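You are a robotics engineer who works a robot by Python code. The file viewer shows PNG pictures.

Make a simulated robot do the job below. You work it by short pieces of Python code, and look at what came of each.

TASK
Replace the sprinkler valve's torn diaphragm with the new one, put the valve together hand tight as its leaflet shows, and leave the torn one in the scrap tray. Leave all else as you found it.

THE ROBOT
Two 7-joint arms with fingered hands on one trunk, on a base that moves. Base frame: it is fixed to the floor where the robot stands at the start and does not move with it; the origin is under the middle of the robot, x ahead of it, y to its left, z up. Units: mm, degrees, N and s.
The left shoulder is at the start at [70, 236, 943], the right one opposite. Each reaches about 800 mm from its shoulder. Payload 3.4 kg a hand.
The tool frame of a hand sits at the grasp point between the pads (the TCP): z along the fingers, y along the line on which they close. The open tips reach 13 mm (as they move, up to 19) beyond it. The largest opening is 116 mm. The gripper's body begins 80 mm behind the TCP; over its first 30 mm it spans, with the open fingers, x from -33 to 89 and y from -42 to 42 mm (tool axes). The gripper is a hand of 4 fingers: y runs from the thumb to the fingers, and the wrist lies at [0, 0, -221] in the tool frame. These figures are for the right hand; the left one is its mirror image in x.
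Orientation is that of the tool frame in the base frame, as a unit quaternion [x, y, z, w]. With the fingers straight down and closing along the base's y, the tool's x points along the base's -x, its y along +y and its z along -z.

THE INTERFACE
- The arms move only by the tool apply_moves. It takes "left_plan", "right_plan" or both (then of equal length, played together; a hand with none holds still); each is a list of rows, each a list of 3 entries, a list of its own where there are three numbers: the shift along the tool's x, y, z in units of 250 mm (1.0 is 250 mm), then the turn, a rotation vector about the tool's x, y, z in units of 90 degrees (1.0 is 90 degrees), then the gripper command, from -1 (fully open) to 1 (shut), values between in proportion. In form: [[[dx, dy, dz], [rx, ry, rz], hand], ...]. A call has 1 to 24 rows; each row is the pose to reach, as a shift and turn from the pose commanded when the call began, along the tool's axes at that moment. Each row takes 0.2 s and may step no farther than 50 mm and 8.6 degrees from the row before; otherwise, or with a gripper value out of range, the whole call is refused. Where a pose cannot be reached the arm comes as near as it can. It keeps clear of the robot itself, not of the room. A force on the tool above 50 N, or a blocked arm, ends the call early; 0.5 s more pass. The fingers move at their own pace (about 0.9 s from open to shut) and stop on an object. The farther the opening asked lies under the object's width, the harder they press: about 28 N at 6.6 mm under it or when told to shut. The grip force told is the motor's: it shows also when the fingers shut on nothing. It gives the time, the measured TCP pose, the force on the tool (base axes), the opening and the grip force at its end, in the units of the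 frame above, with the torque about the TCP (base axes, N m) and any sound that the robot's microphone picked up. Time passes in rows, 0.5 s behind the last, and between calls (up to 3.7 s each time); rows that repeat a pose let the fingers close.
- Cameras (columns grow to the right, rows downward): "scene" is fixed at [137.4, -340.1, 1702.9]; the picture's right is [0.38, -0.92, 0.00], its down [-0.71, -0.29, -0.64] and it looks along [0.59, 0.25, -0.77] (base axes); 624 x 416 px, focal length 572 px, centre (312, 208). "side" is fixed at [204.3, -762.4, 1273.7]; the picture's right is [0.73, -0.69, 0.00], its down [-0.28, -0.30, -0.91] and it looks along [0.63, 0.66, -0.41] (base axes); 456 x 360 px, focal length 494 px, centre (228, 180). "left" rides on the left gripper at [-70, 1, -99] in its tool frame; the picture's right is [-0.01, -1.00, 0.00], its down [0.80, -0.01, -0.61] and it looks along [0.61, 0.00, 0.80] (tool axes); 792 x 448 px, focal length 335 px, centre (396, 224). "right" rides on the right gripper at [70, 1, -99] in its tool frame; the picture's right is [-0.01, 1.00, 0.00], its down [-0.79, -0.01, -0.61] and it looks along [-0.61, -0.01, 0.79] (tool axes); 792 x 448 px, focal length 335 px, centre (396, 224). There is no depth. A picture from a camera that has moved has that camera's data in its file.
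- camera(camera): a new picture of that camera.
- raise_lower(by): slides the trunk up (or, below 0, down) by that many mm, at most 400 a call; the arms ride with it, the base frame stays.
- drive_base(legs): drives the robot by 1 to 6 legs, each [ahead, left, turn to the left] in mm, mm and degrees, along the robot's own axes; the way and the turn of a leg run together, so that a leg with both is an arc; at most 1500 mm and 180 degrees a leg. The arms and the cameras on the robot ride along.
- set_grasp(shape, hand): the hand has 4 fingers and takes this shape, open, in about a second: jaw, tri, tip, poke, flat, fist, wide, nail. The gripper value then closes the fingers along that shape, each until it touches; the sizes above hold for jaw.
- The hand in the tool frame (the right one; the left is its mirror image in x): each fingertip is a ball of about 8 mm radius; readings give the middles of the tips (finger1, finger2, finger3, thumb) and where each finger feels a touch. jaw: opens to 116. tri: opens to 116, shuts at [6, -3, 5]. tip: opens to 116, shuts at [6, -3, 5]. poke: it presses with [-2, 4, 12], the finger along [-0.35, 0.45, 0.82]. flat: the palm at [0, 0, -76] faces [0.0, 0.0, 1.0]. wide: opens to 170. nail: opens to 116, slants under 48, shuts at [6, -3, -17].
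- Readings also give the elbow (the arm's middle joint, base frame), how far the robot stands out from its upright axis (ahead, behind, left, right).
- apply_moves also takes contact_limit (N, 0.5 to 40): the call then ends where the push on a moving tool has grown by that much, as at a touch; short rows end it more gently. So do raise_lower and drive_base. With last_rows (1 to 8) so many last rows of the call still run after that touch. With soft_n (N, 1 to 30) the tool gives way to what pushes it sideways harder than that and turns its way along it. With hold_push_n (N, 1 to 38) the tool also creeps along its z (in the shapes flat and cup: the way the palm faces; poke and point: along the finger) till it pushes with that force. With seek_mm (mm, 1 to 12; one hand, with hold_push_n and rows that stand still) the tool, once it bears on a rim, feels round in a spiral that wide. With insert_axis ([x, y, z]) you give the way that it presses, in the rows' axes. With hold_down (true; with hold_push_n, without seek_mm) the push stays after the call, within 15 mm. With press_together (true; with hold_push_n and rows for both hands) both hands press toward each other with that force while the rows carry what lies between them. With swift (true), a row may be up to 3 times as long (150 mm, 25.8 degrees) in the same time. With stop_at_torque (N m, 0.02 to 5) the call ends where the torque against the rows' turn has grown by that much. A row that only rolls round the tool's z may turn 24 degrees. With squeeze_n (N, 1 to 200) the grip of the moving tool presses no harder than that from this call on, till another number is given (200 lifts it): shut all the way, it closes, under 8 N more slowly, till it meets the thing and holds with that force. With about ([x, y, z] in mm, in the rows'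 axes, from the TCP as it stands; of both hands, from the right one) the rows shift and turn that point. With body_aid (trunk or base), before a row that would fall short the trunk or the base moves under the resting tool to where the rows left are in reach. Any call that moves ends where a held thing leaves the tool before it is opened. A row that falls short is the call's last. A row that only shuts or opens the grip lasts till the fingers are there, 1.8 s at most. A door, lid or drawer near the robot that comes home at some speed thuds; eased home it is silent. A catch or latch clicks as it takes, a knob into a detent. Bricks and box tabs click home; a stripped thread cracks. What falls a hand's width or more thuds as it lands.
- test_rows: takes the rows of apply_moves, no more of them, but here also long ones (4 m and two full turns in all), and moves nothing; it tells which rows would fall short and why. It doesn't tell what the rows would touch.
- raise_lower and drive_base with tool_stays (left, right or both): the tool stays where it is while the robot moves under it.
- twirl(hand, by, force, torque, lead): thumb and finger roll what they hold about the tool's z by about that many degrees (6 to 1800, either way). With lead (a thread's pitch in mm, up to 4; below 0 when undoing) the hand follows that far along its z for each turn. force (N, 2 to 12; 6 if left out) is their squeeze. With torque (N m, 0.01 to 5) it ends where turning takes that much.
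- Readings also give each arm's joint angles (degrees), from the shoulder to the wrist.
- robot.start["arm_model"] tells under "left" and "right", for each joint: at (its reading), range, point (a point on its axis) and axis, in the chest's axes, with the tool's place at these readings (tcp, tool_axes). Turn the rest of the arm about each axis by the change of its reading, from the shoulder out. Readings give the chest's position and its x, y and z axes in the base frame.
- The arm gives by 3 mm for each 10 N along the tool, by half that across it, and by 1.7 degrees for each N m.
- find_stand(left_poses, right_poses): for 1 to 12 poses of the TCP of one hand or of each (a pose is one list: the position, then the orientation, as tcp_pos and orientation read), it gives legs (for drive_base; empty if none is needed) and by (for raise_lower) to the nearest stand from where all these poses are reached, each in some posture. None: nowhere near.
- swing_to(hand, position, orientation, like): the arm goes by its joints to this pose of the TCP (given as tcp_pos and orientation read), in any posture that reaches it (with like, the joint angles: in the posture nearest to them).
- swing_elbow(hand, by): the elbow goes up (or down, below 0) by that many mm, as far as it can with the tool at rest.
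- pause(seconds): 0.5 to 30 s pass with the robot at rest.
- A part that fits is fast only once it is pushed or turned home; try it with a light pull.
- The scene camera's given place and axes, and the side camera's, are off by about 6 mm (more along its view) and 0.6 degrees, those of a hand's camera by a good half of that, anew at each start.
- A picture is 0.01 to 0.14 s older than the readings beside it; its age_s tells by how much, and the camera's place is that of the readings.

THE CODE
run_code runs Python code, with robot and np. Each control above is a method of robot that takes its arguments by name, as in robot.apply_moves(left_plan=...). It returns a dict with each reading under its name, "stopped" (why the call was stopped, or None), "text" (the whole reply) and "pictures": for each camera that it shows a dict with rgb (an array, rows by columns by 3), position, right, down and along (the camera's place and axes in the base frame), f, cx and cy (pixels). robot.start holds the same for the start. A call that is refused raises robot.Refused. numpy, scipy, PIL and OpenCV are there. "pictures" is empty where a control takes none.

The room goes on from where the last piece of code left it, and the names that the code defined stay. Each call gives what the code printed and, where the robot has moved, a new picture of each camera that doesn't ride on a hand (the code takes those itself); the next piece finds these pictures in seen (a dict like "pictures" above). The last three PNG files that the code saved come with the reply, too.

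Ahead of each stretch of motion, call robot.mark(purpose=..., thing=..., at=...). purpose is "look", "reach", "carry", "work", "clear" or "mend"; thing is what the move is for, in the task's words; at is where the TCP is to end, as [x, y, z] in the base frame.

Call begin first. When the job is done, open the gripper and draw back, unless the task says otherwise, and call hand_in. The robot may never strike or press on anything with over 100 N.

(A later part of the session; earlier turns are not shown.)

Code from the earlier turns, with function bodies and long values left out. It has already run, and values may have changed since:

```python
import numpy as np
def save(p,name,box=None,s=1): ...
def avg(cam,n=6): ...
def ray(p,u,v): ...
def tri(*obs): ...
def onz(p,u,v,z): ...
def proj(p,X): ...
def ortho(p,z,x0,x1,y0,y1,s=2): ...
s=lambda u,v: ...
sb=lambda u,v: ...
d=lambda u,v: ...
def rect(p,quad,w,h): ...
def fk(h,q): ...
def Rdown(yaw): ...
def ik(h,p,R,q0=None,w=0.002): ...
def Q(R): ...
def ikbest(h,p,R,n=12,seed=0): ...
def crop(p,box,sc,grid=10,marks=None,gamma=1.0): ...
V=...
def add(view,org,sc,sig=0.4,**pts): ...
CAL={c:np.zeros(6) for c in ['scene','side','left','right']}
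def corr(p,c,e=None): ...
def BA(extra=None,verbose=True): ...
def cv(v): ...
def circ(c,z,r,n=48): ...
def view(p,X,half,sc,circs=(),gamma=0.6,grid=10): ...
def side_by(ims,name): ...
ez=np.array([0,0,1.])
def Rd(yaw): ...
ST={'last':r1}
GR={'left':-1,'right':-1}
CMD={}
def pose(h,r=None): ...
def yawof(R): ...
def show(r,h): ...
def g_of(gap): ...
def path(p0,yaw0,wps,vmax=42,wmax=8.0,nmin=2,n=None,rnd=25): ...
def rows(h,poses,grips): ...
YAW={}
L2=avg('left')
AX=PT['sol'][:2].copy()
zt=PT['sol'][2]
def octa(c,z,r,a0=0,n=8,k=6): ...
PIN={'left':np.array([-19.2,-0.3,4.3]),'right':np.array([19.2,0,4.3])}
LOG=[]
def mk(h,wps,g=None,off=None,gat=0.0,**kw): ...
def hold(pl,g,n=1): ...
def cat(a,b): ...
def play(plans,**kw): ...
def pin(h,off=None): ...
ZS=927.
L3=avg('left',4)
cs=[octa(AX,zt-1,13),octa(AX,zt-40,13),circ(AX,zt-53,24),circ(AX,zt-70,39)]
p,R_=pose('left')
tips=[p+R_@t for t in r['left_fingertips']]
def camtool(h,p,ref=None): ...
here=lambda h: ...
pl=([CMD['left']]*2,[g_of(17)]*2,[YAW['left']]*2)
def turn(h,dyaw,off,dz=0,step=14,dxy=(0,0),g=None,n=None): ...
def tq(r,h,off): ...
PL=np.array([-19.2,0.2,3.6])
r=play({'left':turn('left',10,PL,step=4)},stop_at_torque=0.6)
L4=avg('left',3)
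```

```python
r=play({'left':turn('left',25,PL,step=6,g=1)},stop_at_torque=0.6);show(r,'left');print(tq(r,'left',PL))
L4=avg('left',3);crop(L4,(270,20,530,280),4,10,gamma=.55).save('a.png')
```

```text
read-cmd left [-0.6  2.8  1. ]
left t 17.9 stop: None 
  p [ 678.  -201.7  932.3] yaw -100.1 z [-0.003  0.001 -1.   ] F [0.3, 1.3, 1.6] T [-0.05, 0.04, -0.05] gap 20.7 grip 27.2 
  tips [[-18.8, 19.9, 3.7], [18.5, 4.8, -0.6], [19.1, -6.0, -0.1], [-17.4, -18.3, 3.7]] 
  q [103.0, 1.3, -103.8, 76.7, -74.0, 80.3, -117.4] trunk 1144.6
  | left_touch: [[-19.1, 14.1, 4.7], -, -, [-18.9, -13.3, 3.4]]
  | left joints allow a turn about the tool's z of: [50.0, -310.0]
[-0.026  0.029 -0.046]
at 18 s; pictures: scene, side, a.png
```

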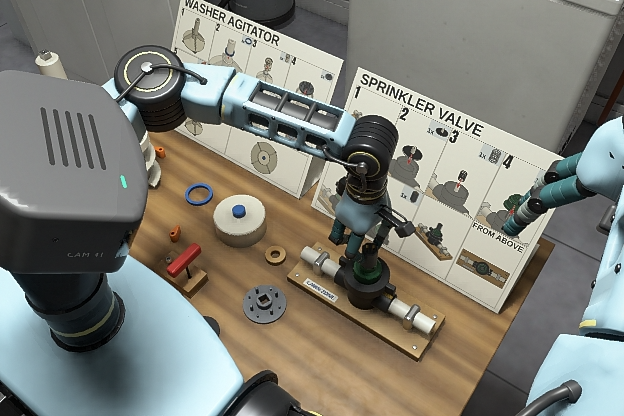

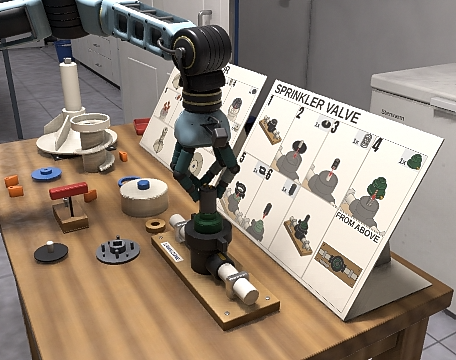

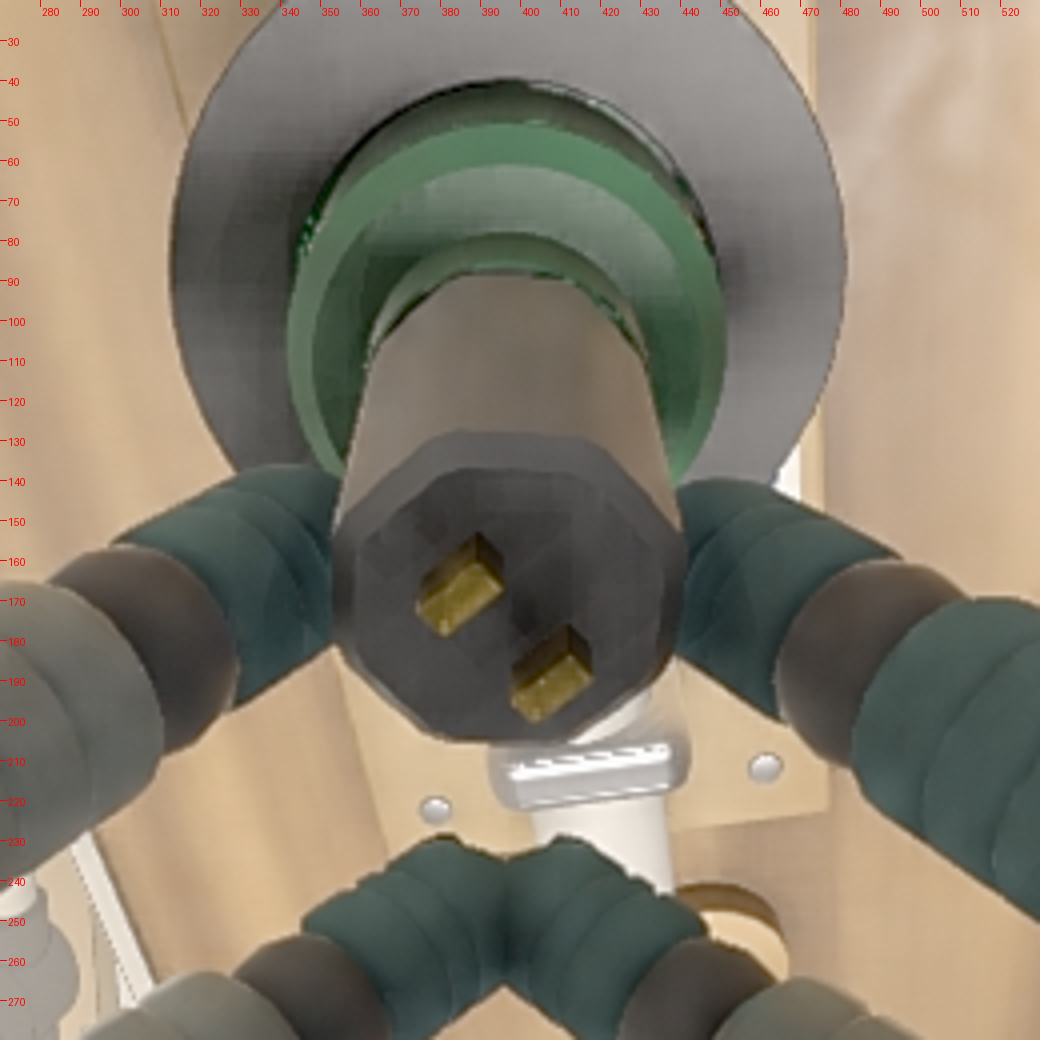

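```python
def spin(h,dyaw,off,dz=0,step=16,dxy=(0,0),g=None,n=None,tail=0,**kw):
    """roll about the tool's z through the tool point off"""
    pl=turn(h,dyaw,off,dz,step,dxy,g,n)
    if tail: pl=hold(pl,pl[1][-1],tail)
    p0,R0_=CMD.get(h) or pose(h);y0=yawof(R0_);y0+=360*round((YAW[h]-y0)/360)
    rw=[[list(map(float,R0_.T@(p+R_@off-p0-R0_@off)/250)),[0.,0.,float(-(y-y0)/90)],float(gg)] for (p,R_),gg,y in zip(*pl)]
    q7=ST['last'][h+'_joint angles'][6]
    r=robot.apply_moves(**{h+'_plan':rw},about=list(map(float,off)),**kw);ST['last']=r
    if r['stopped']:
        CMD[h]=None;y=yawof(pose(h)[1]);ref=YAW[h]+(r[h+'_joint angles'][6]-q7)*(1 if h=='left' else -1)
        YAW[h]=y+360*round((ref-y)/360)
    else:
        CMD[h]=pl[0][-1];YAW[h]=pl[2][-1];print('  read-cmd',h,(pose(h)[0]-CMD[h][0]).round(1))
    GR[h]=pl[1][-1]
    show(r,h);print('  YAW',round(YAW[h],1),'axis T',tq(r,h,off),'point',pin(h,off))
    return r
r=spin('left',280,PL,dz=2.5,stop_at_torque=0.5)
L5=avg('left',3);crop(L5,(270,20,530,280),4,10,gamma=.55).save('a.png')
view(corr(seen['side'] if False else avg('side',4),CAL['side']),np.r_[AX,910],(45,45),9).save('b.png')
```

```text
Traceback (most recent call last):
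  File "code20", line 18, in <module>
    r=spin('left',280,PL,dz=2.5,stop_at_torque=0.5)
  File "code20", line 9, in spin
    r=robot.apply_moves(**{h+'_plan':rw},about=list(map(float,off)),**kw);ST['last']=r
Refused: row 2 steps farther than a row can; nothing moved
at 18 s; pictures: scene, side
```

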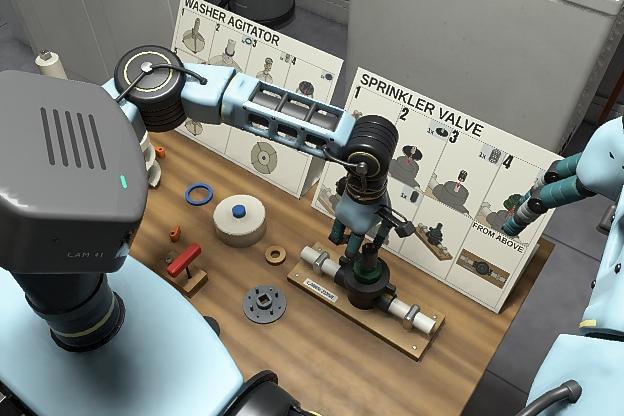

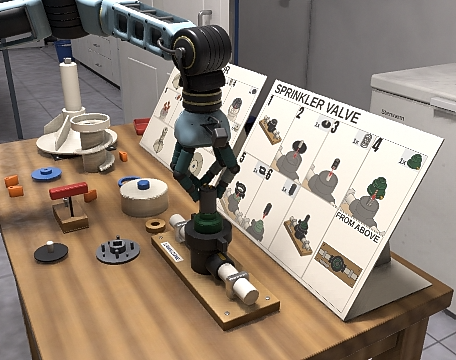

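```python
r=spin('left',140,PL,dz=1.4,step=8.3,stop_at_torque=0.5)
L5=avg('left',3);V['L5']=(L5,'left');a=crop(L5,(270,20,530,280),3,10,gamma=.55)
if not r['stopped'] and np.linalg.norm(r['left_ft_force'])<10:
    r=spin('left',140,PL,dz=1.4,step=8.3,stop_at_torque=0.5)
L6=avg('left',3);V['L6']=(L6,'left');side_by([a,crop(L6,(270,20,530,280),3,10,gamma=.55)],'a.png')
view(corr(avg('side',4),CAL['side']),np.r_[AX,910],(45,45),9).save('b.png')
```

```text
read-cmd left [-3.2  0.1  1. ]
left t 22.4 stop: None 
  p [ 650.8 -230.8  933.7] yaw 39.9 z [-0.003  0.005 -1.   ] F [-6.9, -3.9, 2.1] T [0.0, 0.01, -0.05] gap 21.0 grip 28.2 
  tips [[-18.8, 19.9, 3.7], [18.5, 4.8, -0.6], [19.1, -6.0, -0.1], [-18.1, -18.2, 4.1]] 
  q [112.4, -7.6, -114.2, 73.8, -59.5, 72.3, 22.0] trunk 1142.7
  | left_touch: [[-19.2, 13.7, 4.2], -, -, [-19.3, -13.4, 3.8]]
  | left joints allow a turn about the tool's z of: [190.0, -150.0]
  YAW 40.0 axis T [-0.004  0.021 -0.043] point [ 667.9 -222.1  930.1]
  read-cmd left [ 0.5 -1.5 -1.4]
left t 26.8 stop: None 
  p [ 690.3 -228.   932.7] yaw -180.0 z [-0.    -0.002 -1.   ] F [4.6, -2.6, 0.4] T [0.02, 0.05, -0.02] gap 21.0 grip 28.2 
  tips [[-18.8, 19.9, 3.7], [18.5, 4.8, -0.6], [19.1, -6.0, -0.1], [-18.8, -17.5, 4.1]] 
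  q [115.8, -10.0, -122.8, 67.1, -49.7, 69.8, 152.2] trunk 1142.2
  | left_touch: [[-18.2, 14.0, 3.9], -, -, [-19.8, -13.4, 2.9]]
  | left joints allow a turn about the tool's z of: [330.0, -30.0]
  YAW 180.0 axis T [ 0.028  0.059 -0.049] point [ 671.6 -223.7  929.1]
at 27 s; pictures: scene, side, a.png, b.png
```

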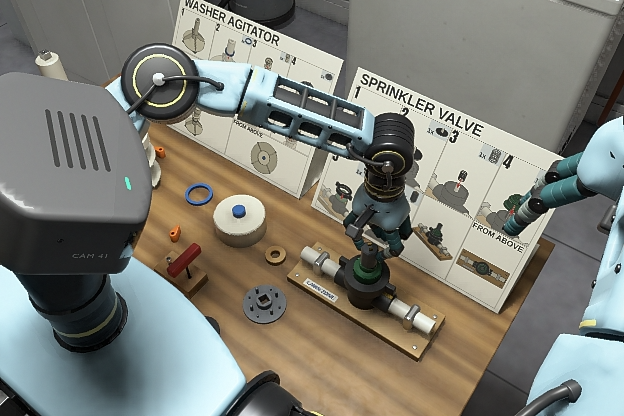

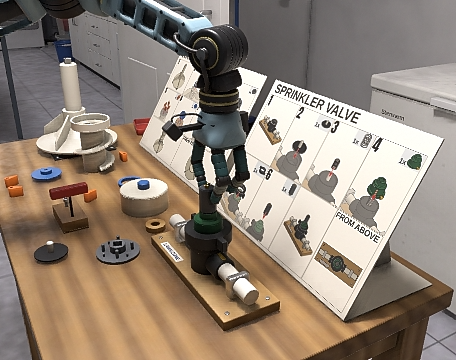

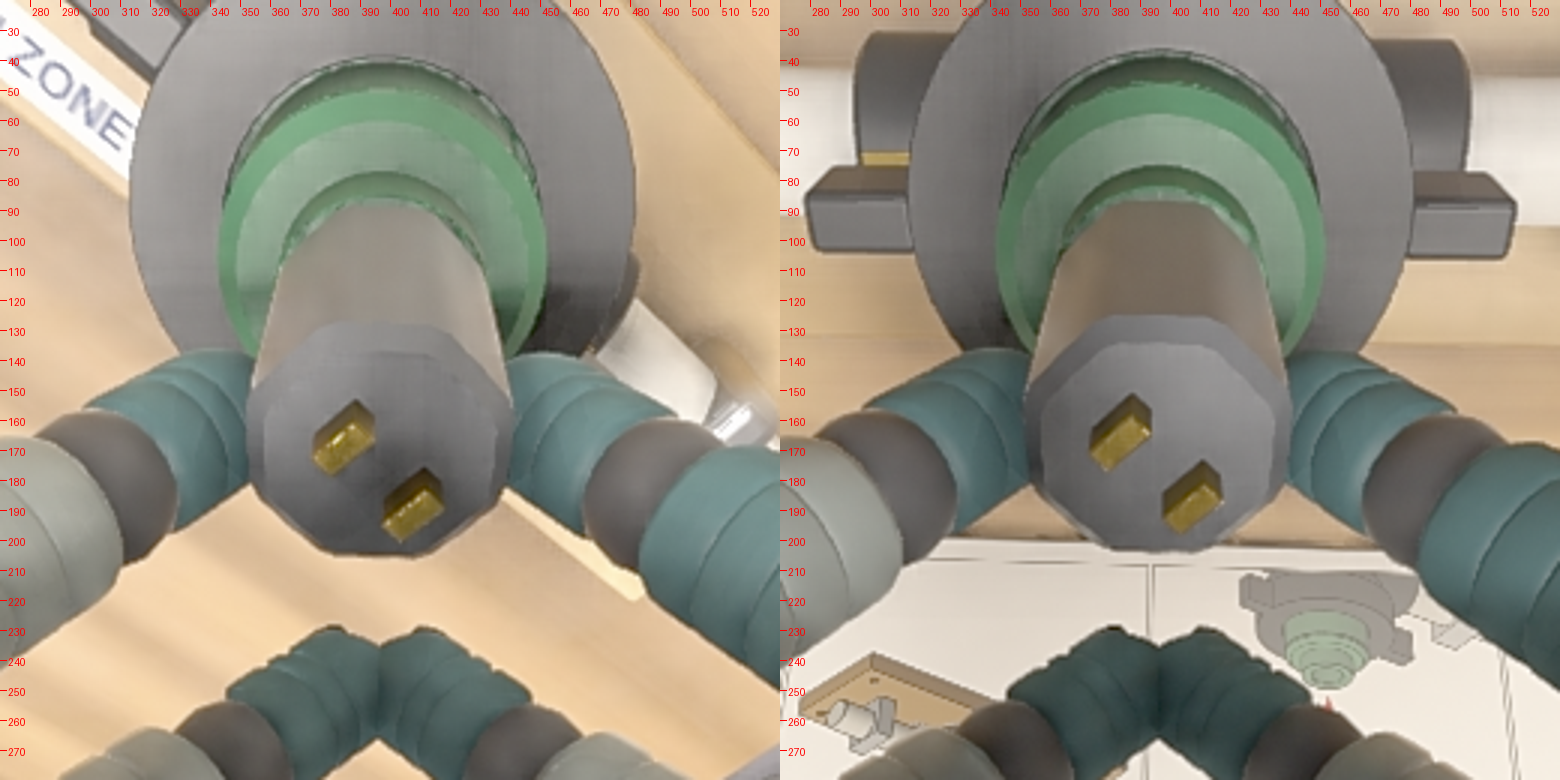

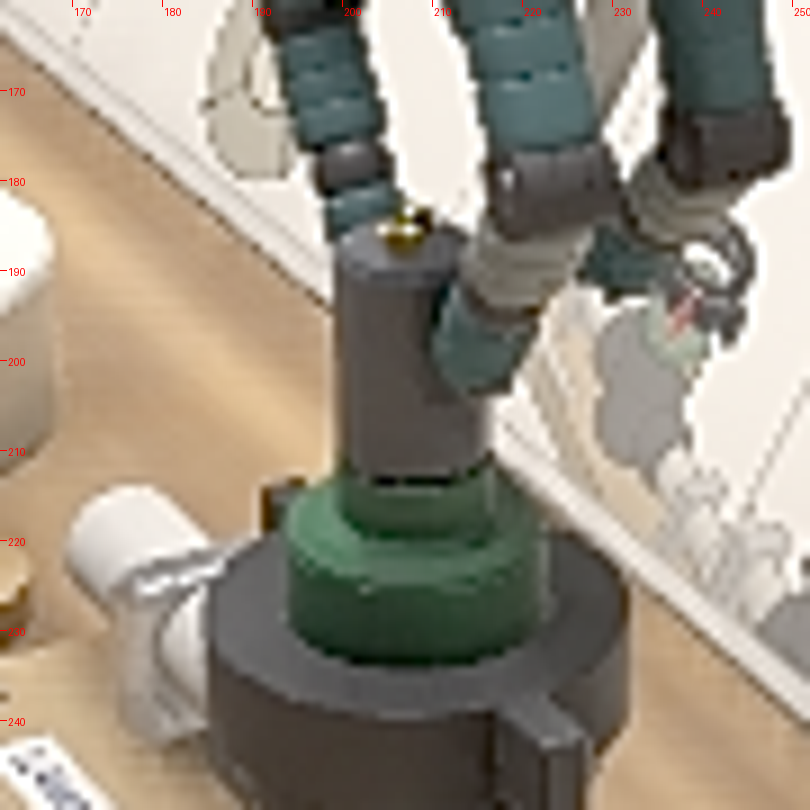

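```python
def shift(h,d,n=None,vmax=42,g=None,tail=0,**kw):
    p0,R0_=CMD.get(h) or pose(h)
    pl=mk(h,[(p0+np.array(d,float),YAW[h])],vmax=vmax,n=n,g=g)
    if tail: pl=hold(pl,pl[1][-1],tail)
    r=play({h:pl},**kw);show(r,h);return r
r=shift('left',[0,0,2.0],n=2)
L7=avg('left',3);crop(L7,(270,20,530,280),3,10,gamma=.55).save('a.png')
```

```text
read-cmd left [ 0.6 -1.6 -3.1]
left t 27.9 stop: None 
  p [ 690.4 -228.1  933. ] yaw 179.9 z [ 0. -0. -1.] F [3.0, -3.0, -3.5] T [-0.05, -0.08, 0.02] gap 20.8 grip 28.0 
  tips [[-18.8, 19.9, 3.7], [18.5, 4.8, -0.6], [19.1, -6.0, -0.1], [-18.8, -17.5, 4.1]] 
  q [115.9, -10.0, -122.8, 67.1, -49.7, 69.8, 152.2] trunk 1142.2
  | left_touch: [[-19.5, 14.0, 3.8], -, -, [-20.5, -12.6, 4.9]]
  | left joints allow a turn about the tool's z of: [330.0, -30.0]
at 28 s; pictures: scene, side, a.png
```

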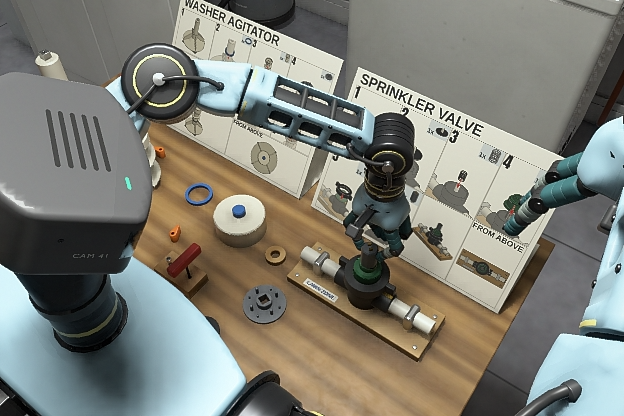

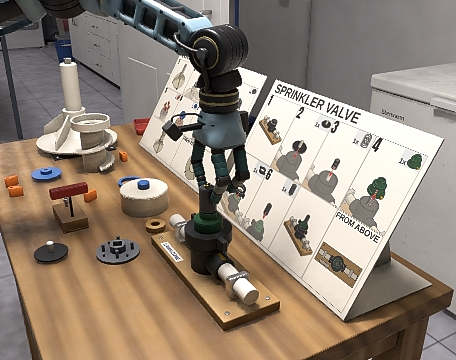

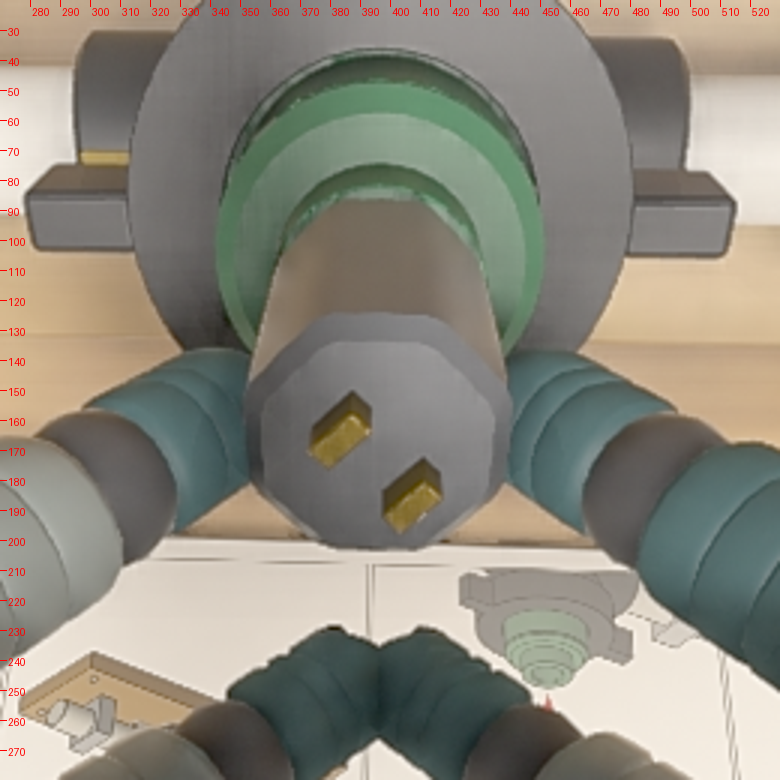

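```python
def rewind(h,yaw,c,off,gap,step=20,pre=1):
    g=g_of(gap)
    p0,R0_=CMD.get(h) or pose(h);y0=YAW[h]
    pl=mk(h,[(np.array(c,float),yaw)],off=off,wmax=step,g=g)
    pl=([(p0,R0_)]*pre+pl[0],[g]*pre+pl[1],[y0]*pre+pl[2]);pl=hold(pl,g)
    r=play({h:pl},swift=True);show(r,h);return r
AXL=np.array([669.5,-222.7])
r=rewind('left',-135,np.r_[AXL,929],PL,50)
L8=avg('left',3);crop(L8,(270,20,530,280),4,10,gamma=.55).save('a.png')
```

```text
read-cmd left [0.4 2.2 1.4]
left t 34.1 stop: None 
  p [ 686.2 -210.3  934. ] yaw -135.0 z [ 0.004  0.001 -1.   ] F [-0.3, -0.3, -0.3] T [-0.01, -0.04, 0.02] gap 50.0 grip 0.2 
  tips [[-19.3, 34.8, 3.4], [18.3, 32.1, 3.1], [18.8, -33.1, 3.9], [-19.0, -32.4, 5.4]] 
  q [98.1, 0.3, -97.5, 72.9, -80.3, 85.2, -153.1] trunk 1141.2
  | left joints allow a turn about the tool's z of: [10.0, -340.0]
at 34 s; pictures: scene, side, a.png
```

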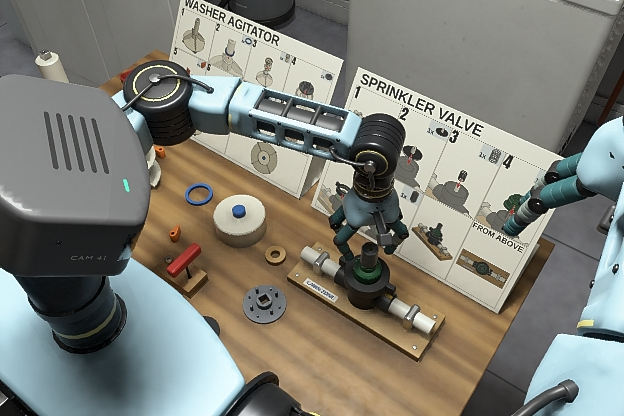

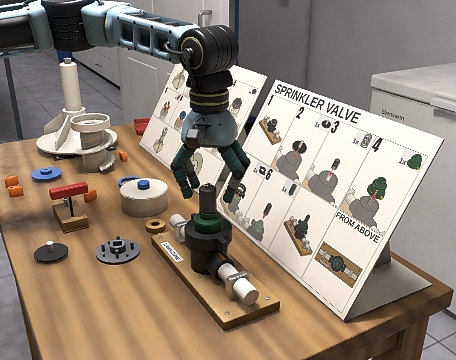

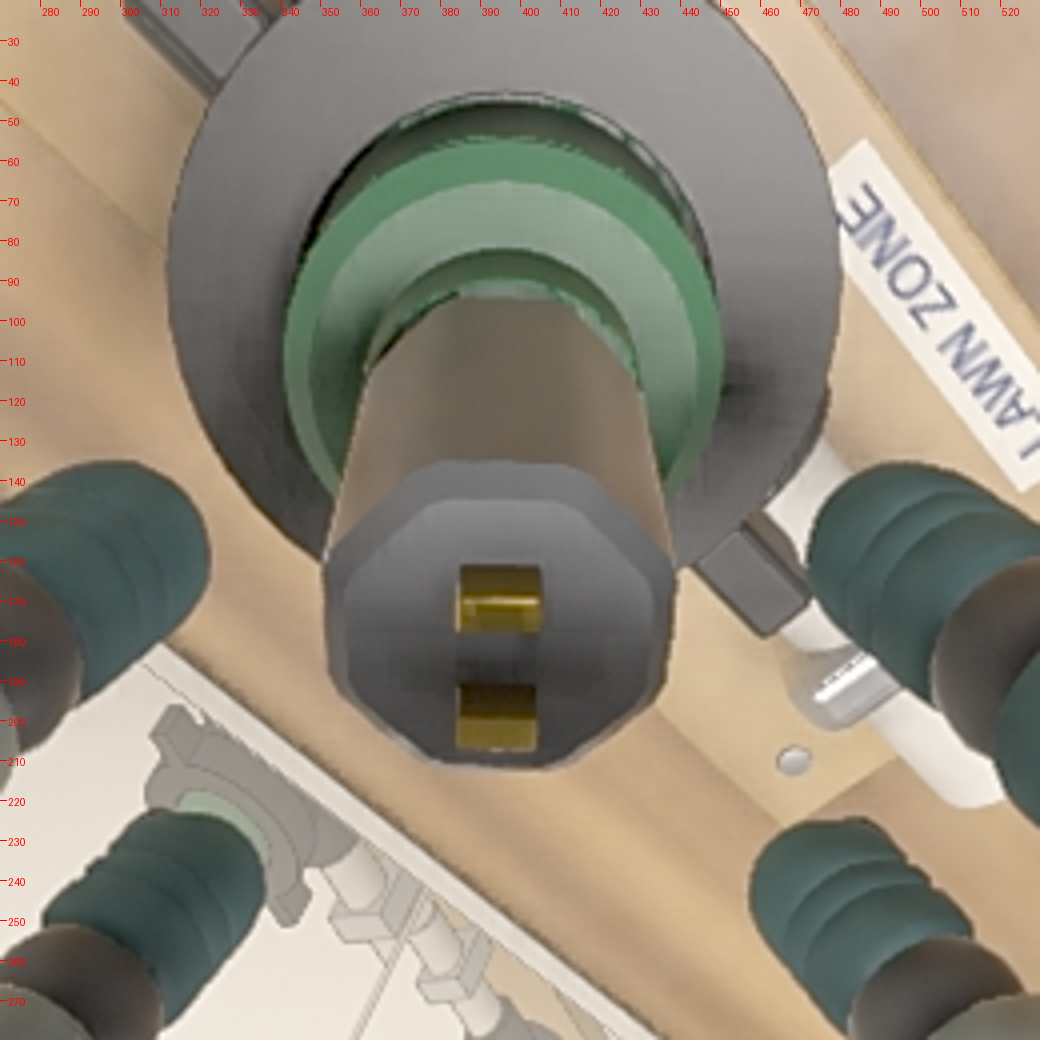

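```python
def spin(h,dyaw,off,dz=0,step=8.3,dxy=(0,0),g=None,n=None,tail=0,pre=0,dz0=0,**kw):
    p0,R0_=CMD.get(h) or pose(h);c=p0+R0_@off;y0=YAW[h]
    pl=mk(h,[(c+np.r_[dxy,dz],y0+dyaw)],off=off,wmax=step,g=g,n=n)
    if dz0: pl=([(p+ez*dz0*min(1,(i+1)/3),R_) for i,(p,R_) in enumerate(pl[0])],pl[1],pl[2])
    if pre: pl=cat(([(p0,R0_)]*pre,[pl[1][0]]*pre,[y0]*pre),pl)
    if tail: pl=hold(pl,pl[1][-1],tail)
    r=play({h:pl},**kw)
    show(r,h);print('  YAW',round(YAW[h],1),'axis T',tq(r,h,off),'point',pin(h,off))
    return r
r=spin('left',150,PL,dz=0.7,dz0=1.2,g=1,pre=1,stop_at_torque=0.5)
L9=avg('left',3);crop(L9,(270,20,530,280),4,10,gamma=.55).save('a.png')
view(corr(avg('side',4),CAL['side']),np.r_[AX,910],(45,45),9).save('b.png')
```

```text
read-cmd left [ 0.4  1.1 -0.1]
left t 39.9 stop: None 
  p [ 650.7 -222.3  934.4] yaw 15.1 z [-0.006  0.004 -1.   ] F [2.4, -3.3, -0.6] T [0.01, 0.05, -0.04] gap 21.0 grip 28.2 
  tips [[-18.5, 18.6, 3.8], [18.6, 5.2, -0.5], [18.9, -5.6, -0.3], [-19.4, -18.7, 2.7]] 
  q [105.8, -3.0, -105.3, 76.9, -70.4, 78.6, 0.9] trunk 1141.7
  | left_touch: [[-19.6, 14.0, 4.2], -, -, [-19.0, -12.7, 3.0]]
  | left joints allow a turn about the tool's z of: [170.0, -180.0]
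  YAW 15.0 axis T [0.023 0.047 0.025] point [ 669.9 -221.6  930.7]
at 40 s; pictures: scene, side, a.png, b.png
```

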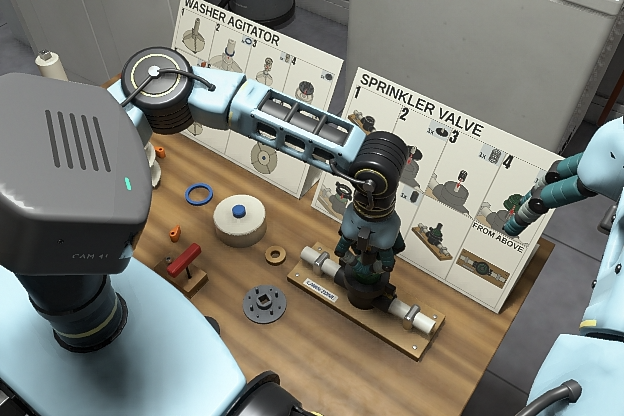

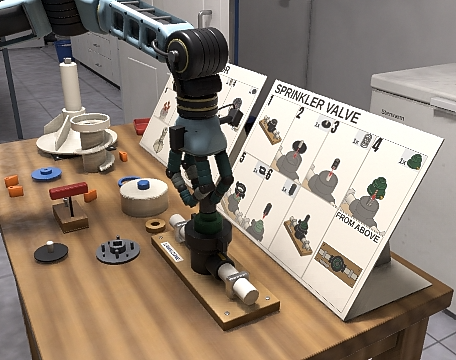

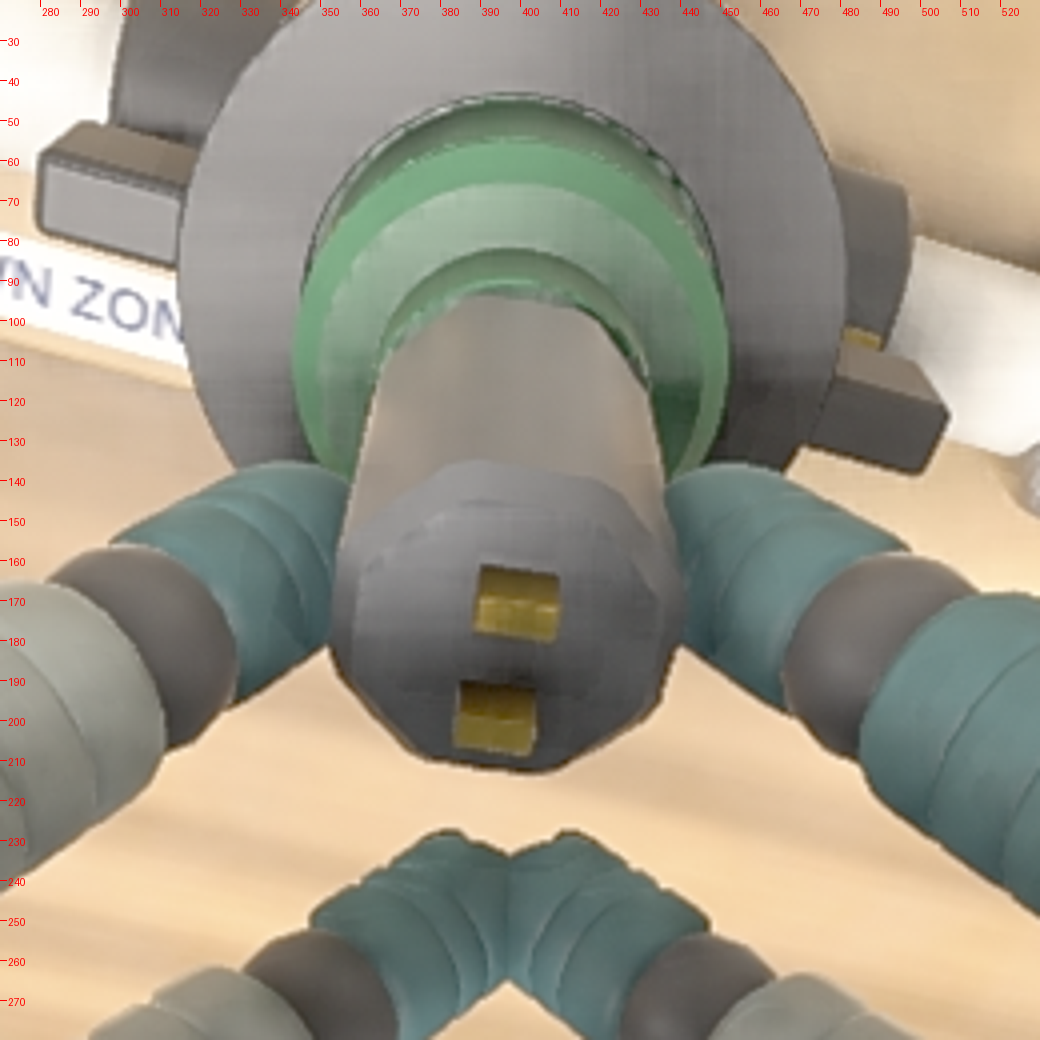

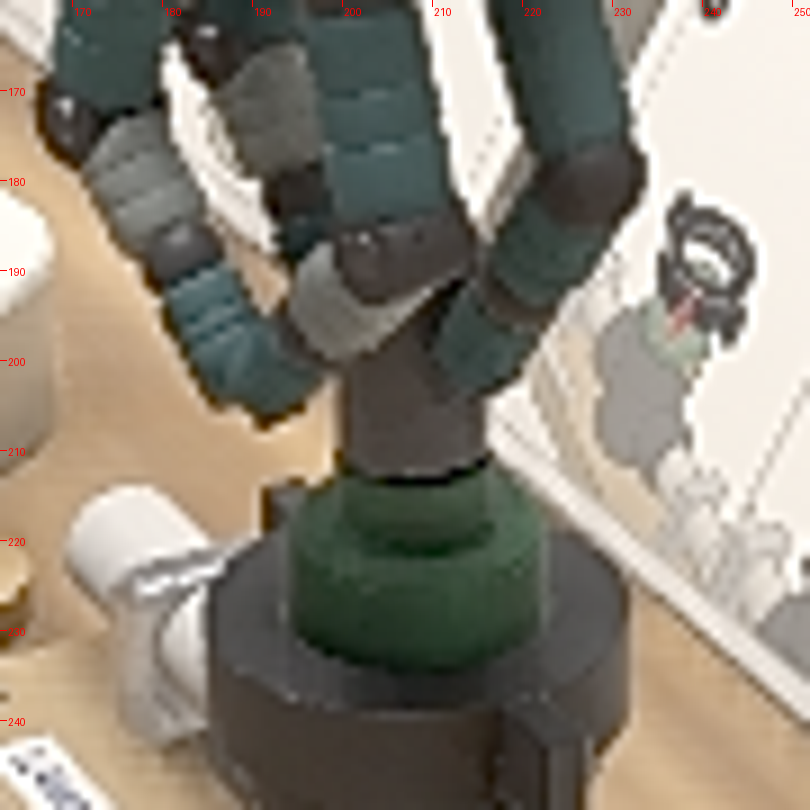

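```python
r=spin('left',165,PL,dz=0.8,dz0=1.2,stop_at_torque=0.5)
L9=avg('left',3);crop(L9,(270,20,530,280),4,10,gamma=.55).save('a.png')
view(corr(avg('side',4),CAL['side']),np.r_[AX,910],(45,45),9).save('b.png')
```

```text
read-cmd left [-0.6  1.7 -2.3]
left t 44.9 stop: None 
  p [ 687.6 -225.3  934.2] yaw -180.0 z [-0.    -0.002 -1.   ] F [-0.4, 2.3, -1.3] T [-0.02, -0.07, -0.05] gap 21.0 grip 27.8 
  tips [[-18.5, 18.6, 3.8], [18.6, 5.2, -0.5], [18.9, -5.6, -0.3], [-19.4, -18.7, 2.7]] 
  q [115.0, -9.5, -121.2, 67.4, -51.7, 70.6, 153.4] trunk 1142.0
  | left_touch: [[-19.2, 14.2, 3.2], -, -, [-18.6, -14.0, 3.5]]
  | left joints allow a turn about the tool's z of: [330.0, -20.0]
  YAW 180.0 axis T [-0.023 -0.047 -0.009] point [ 668.9 -221.   930.6]
at 45 s; pictures: scene, side, a.png, b.png
```

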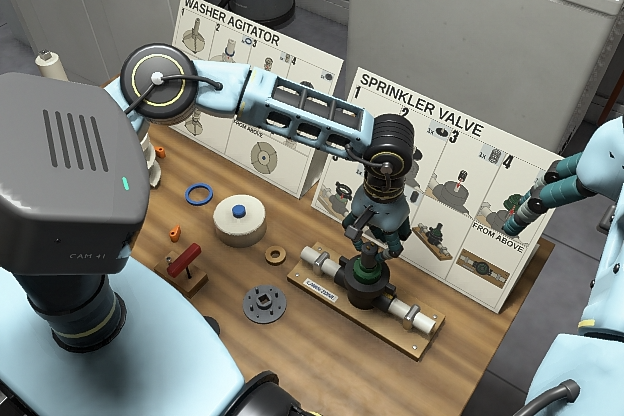

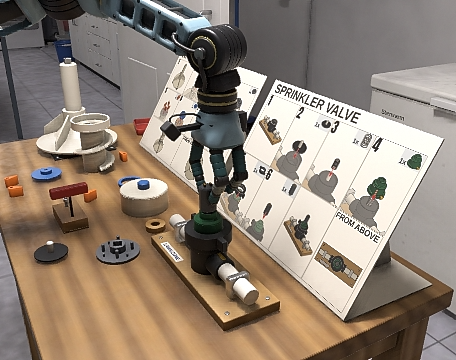

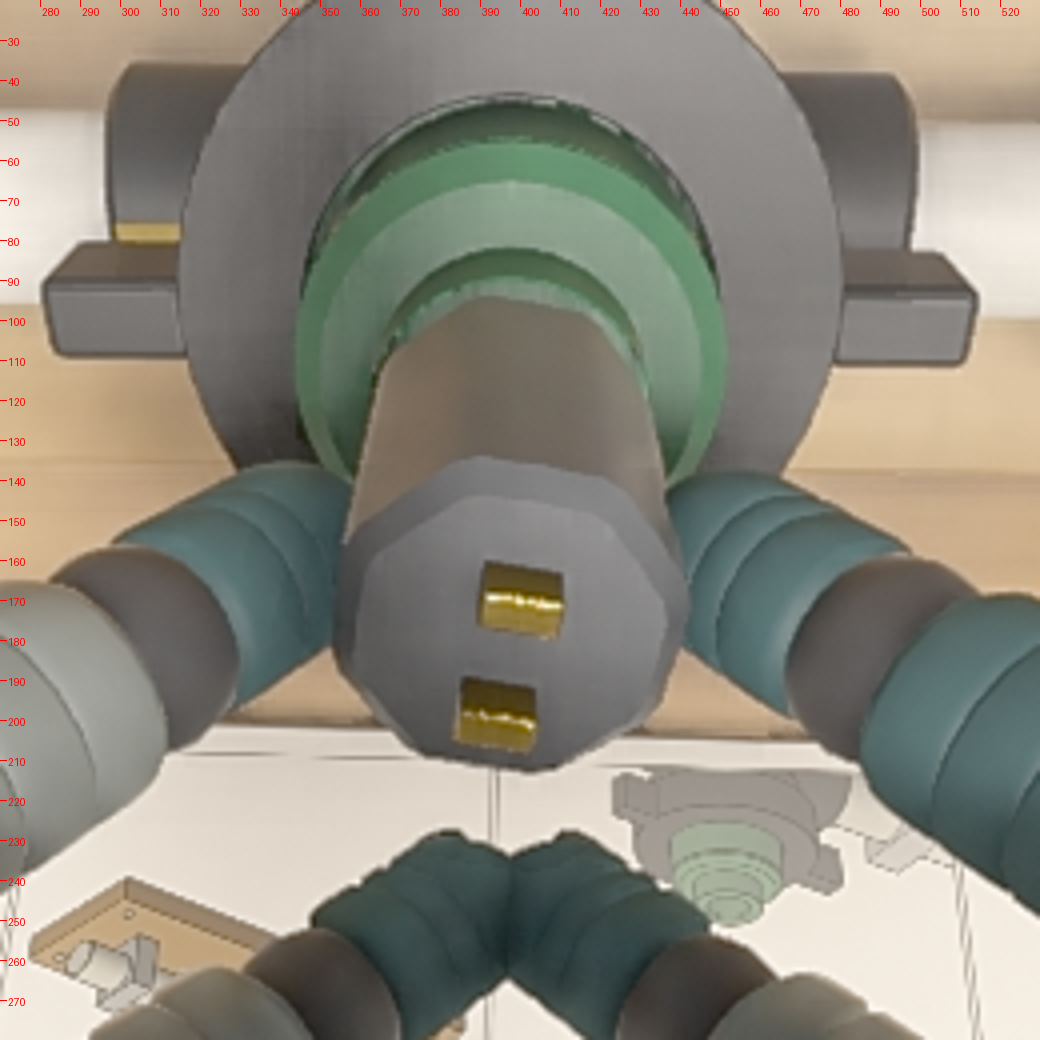

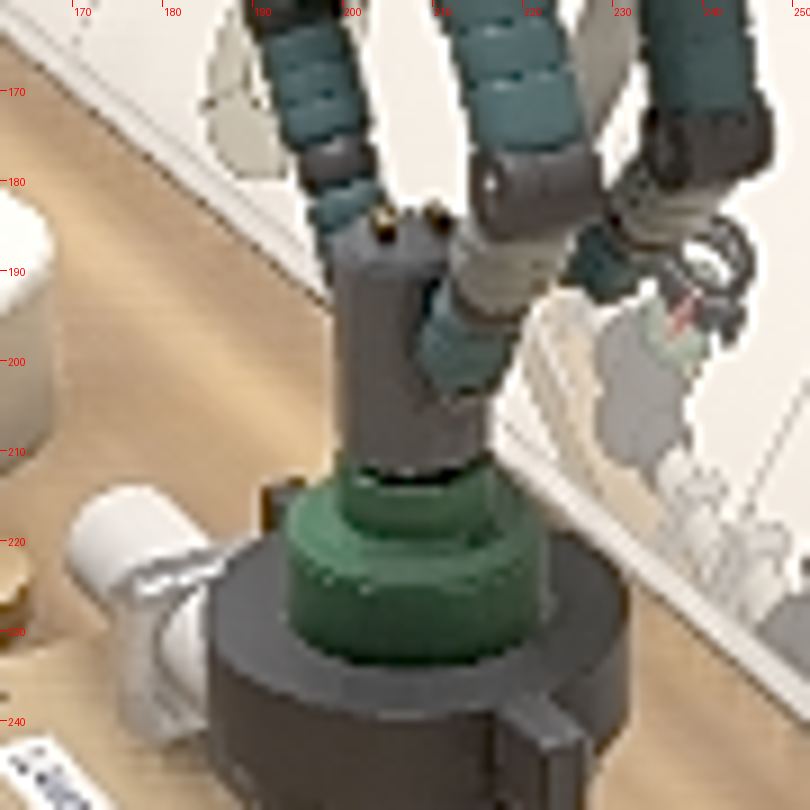

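```python
r=shift('left',[0,0,2.5],n=2,tail=2)
view(corr(avg('side',4),CAL['side']),np.r_[AX,910],(45,45),9).save('b.png')
```

```text
read-cmd left [-0.9  0.7 -2.3]
left t 45.9 stop: None 
  p [ 687.3 -226.3  936.7] yaw 179.9 z [ 0.004 -0.002 -1.   ] F [0.5, 0.3, -11.8] T [-0.05, -0.25, -0.06] gap 20.8 grip 28.6 
  tips [[-18.5, 18.6, 3.8], [18.6, 5.2, -0.5], [18.9, -5.6, -0.3], [-19.4, -18.7, 2.7]] 
  q [115.4, -9.2, -121.1, 68.1, -51.9, 70.4, 153.6] trunk 1141.4
  | left_mean force: [-0.14, 1.35, -8.87]
  | left_touch: [[-18.8, 14.6, 4.3], -, -, [-19.4, -13.0, 2.4]]
  | left joints allow a turn about the tool's z of: [330.0, -20.0]
at 46 s; pictures: scene, side, b.png
```

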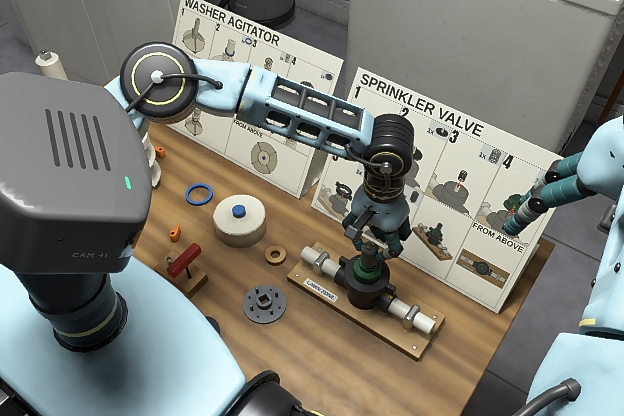

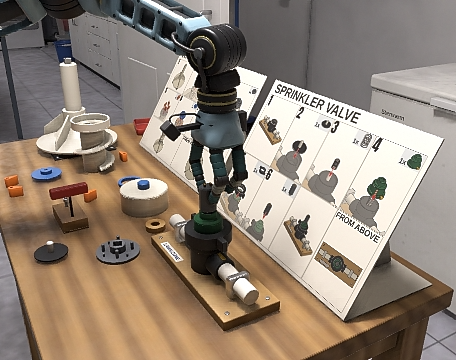

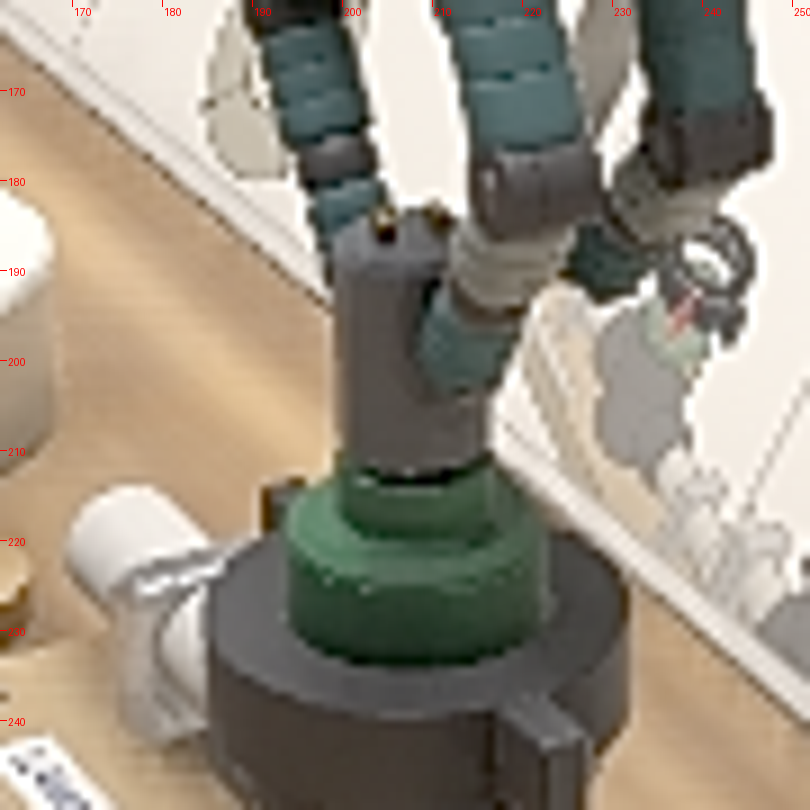

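```python
AXL=np.array([669.6,-222.2])
r=rewind('left',-145,np.r_[AXL,930.5],PL,50)
L8=avg('left',3);a=crop(L8,(270,20,530,280),3,10,gamma=.55)
r=spin('left',145,PL,dz=0.6,dz0=2.0,g=1,pre=1,tail=2,stop_at_torque=0.5)
L9=avg('left',3);side_by([a,crop(L9,(270,20,530,280),3,10,gamma=.55)],'a.png')
view(corr(avg('side',4),CAL['side']),np.r_[AX,910],(45,45),9).save('b.png')
```

```text
read-cmd left [-1.6  2.5 -1.4]
left t 52.5 stop: None 
  p [ 685.8 -212.5  932.7] yaw -145.2 z [-0.     0.002 -1.   ] F [0.3, 0.4, 0.3] T [-0.02, 0.0, -0.01] gap 49.8 grip 0.0 
  tips [[-18.7, 33.2, 5.3], [19.3, 32.6, 3.6], [18.9, -32.9, 5.2], [-19.0, -32.6, 4.7]] 
  q [97.4, -0.4, -96.6, 71.6, -81.0, 86.1, -163.7] trunk 1141.1
  | left joints allow a turn about the tool's z of: [0.0, -350.0]
  read-cmd left [-1.1  0.4  0.4]
left t 58.3 stop: None 
  p [ 649.8 -217.5  937.1] yaw 0.0 z [-0.004 -0.002 -1.   ] F [-2.5, -3.7, 0.2] T [0.01, 0.08, -0.1] gap 18.2 grip 28.4 
  tips [[-18.9, 20.0, 3.8], [19.0, 9.5, 2.2], [18.9, -0.4, 0.6], [-19.6, -16.8, 4.6]] 
  q [104.6, -1.3, -103.6, 78.6, -72.5, 79.5, -13.2] trunk 1143.5
  | left_mean force: [-2.09, -4.51, 0.1]
  | left_touch: [[-17.7, 15.0, 3.5], -, -, [-18.6, -11.7, 3.8]]
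  | left joints allow a turn about the tool's z of: [160.0, -200.0]
  YAW 0.0 axis T [ 0.024  0.075 -0.02 ] point [ 668.5 -221.8  933.4]
at 58 s; pictures: scene, side, a.png, b.png
```

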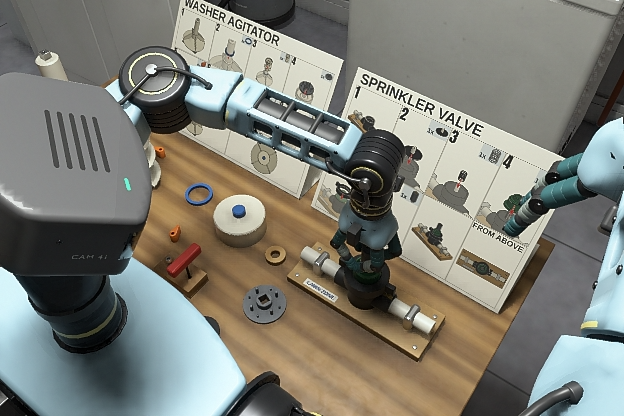

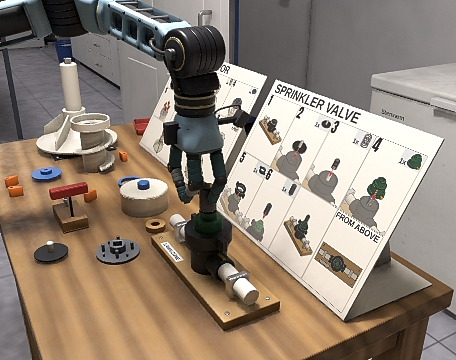

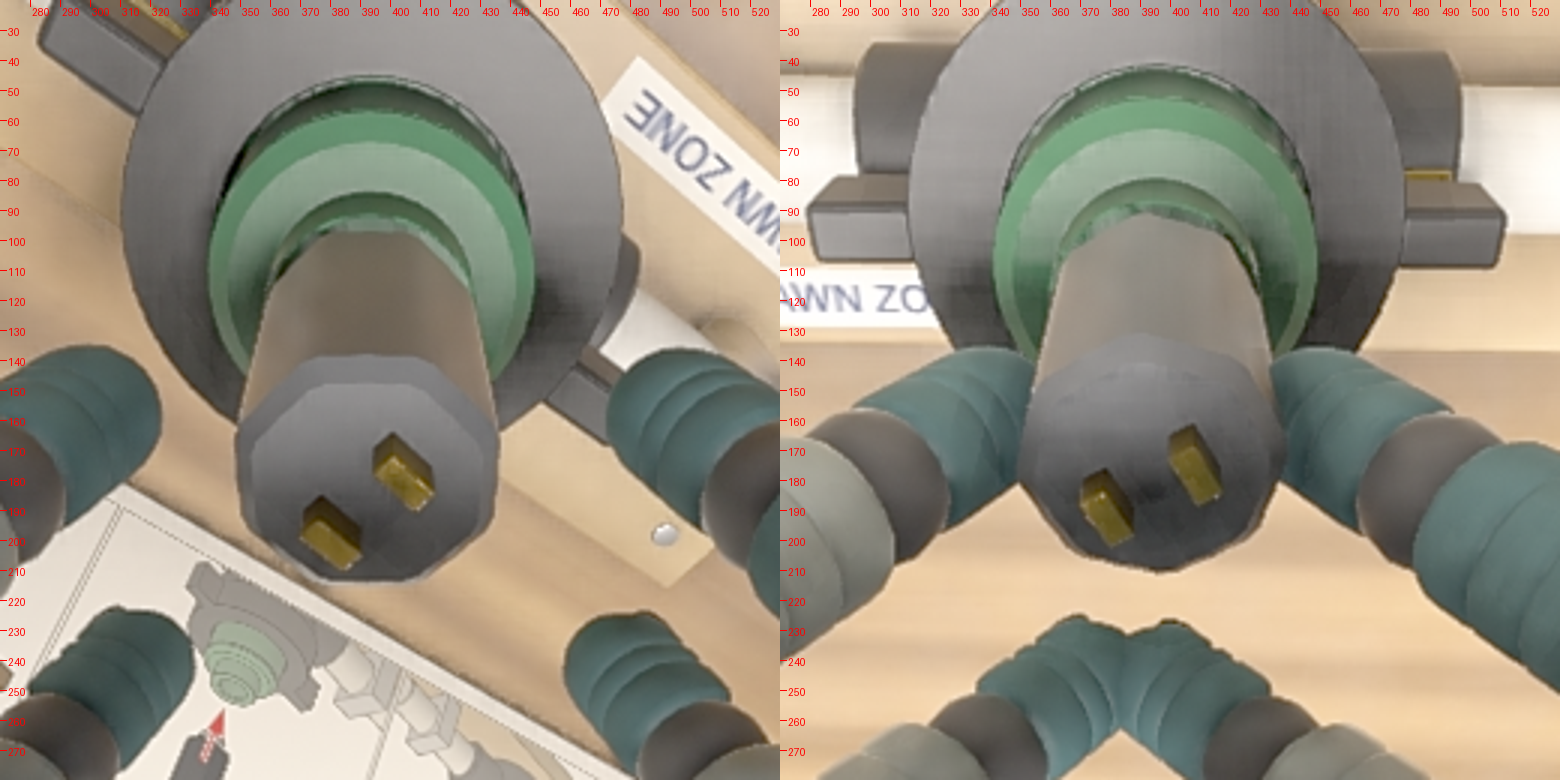

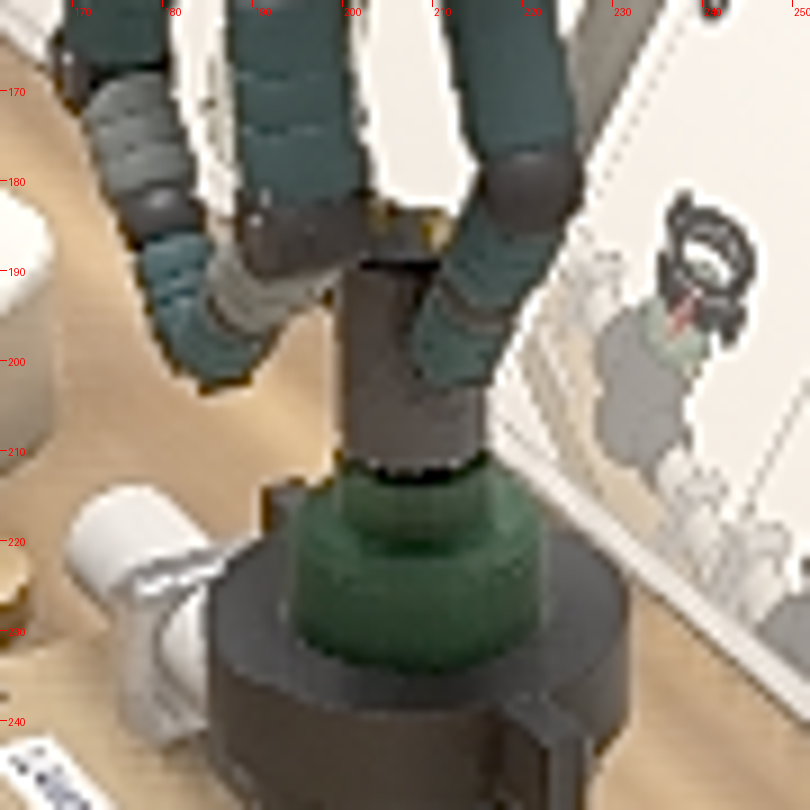

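```python
r=shift('left',[-0.3,-0.8,2.0],n=2,tail=2)
view(corr(avg('side',4),CAL['side']),np.r_[AX,910],(45,45),9).save('b.png')
```

```text
read-cmd left [-0.6  1.2 -1.5]
left t 59.2 stop: None 
  p [ 650.  -217.5  937.2] yaw 0.2 z [-0.006 -0.001 -1.   ] F [0.4, -3.5, -2.6] T [0.06, 0.1, -0.04] gap 18.1 grip 27.4 
  tips [[-18.9, 20.0, 3.8], [19.0, 9.5, 2.2], [18.9, -0.4, 0.6], [-18.1, -17.0, 3.7]] 
  q [104.7, -1.3, -103.6, 78.6, -72.5, 79.5, -13.1] trunk 1143.5
  | left_mean force: [-0.63, -3.97, -1.83]
  | left_touch: [[-17.9, 15.2, 4.8], -, -, [-19.1, -12.6, 3.2]]
  | left joints allow a turn about the tool's z of: [160.0, -200.0]
at 59 s; pictures: scene, side, b.png
```

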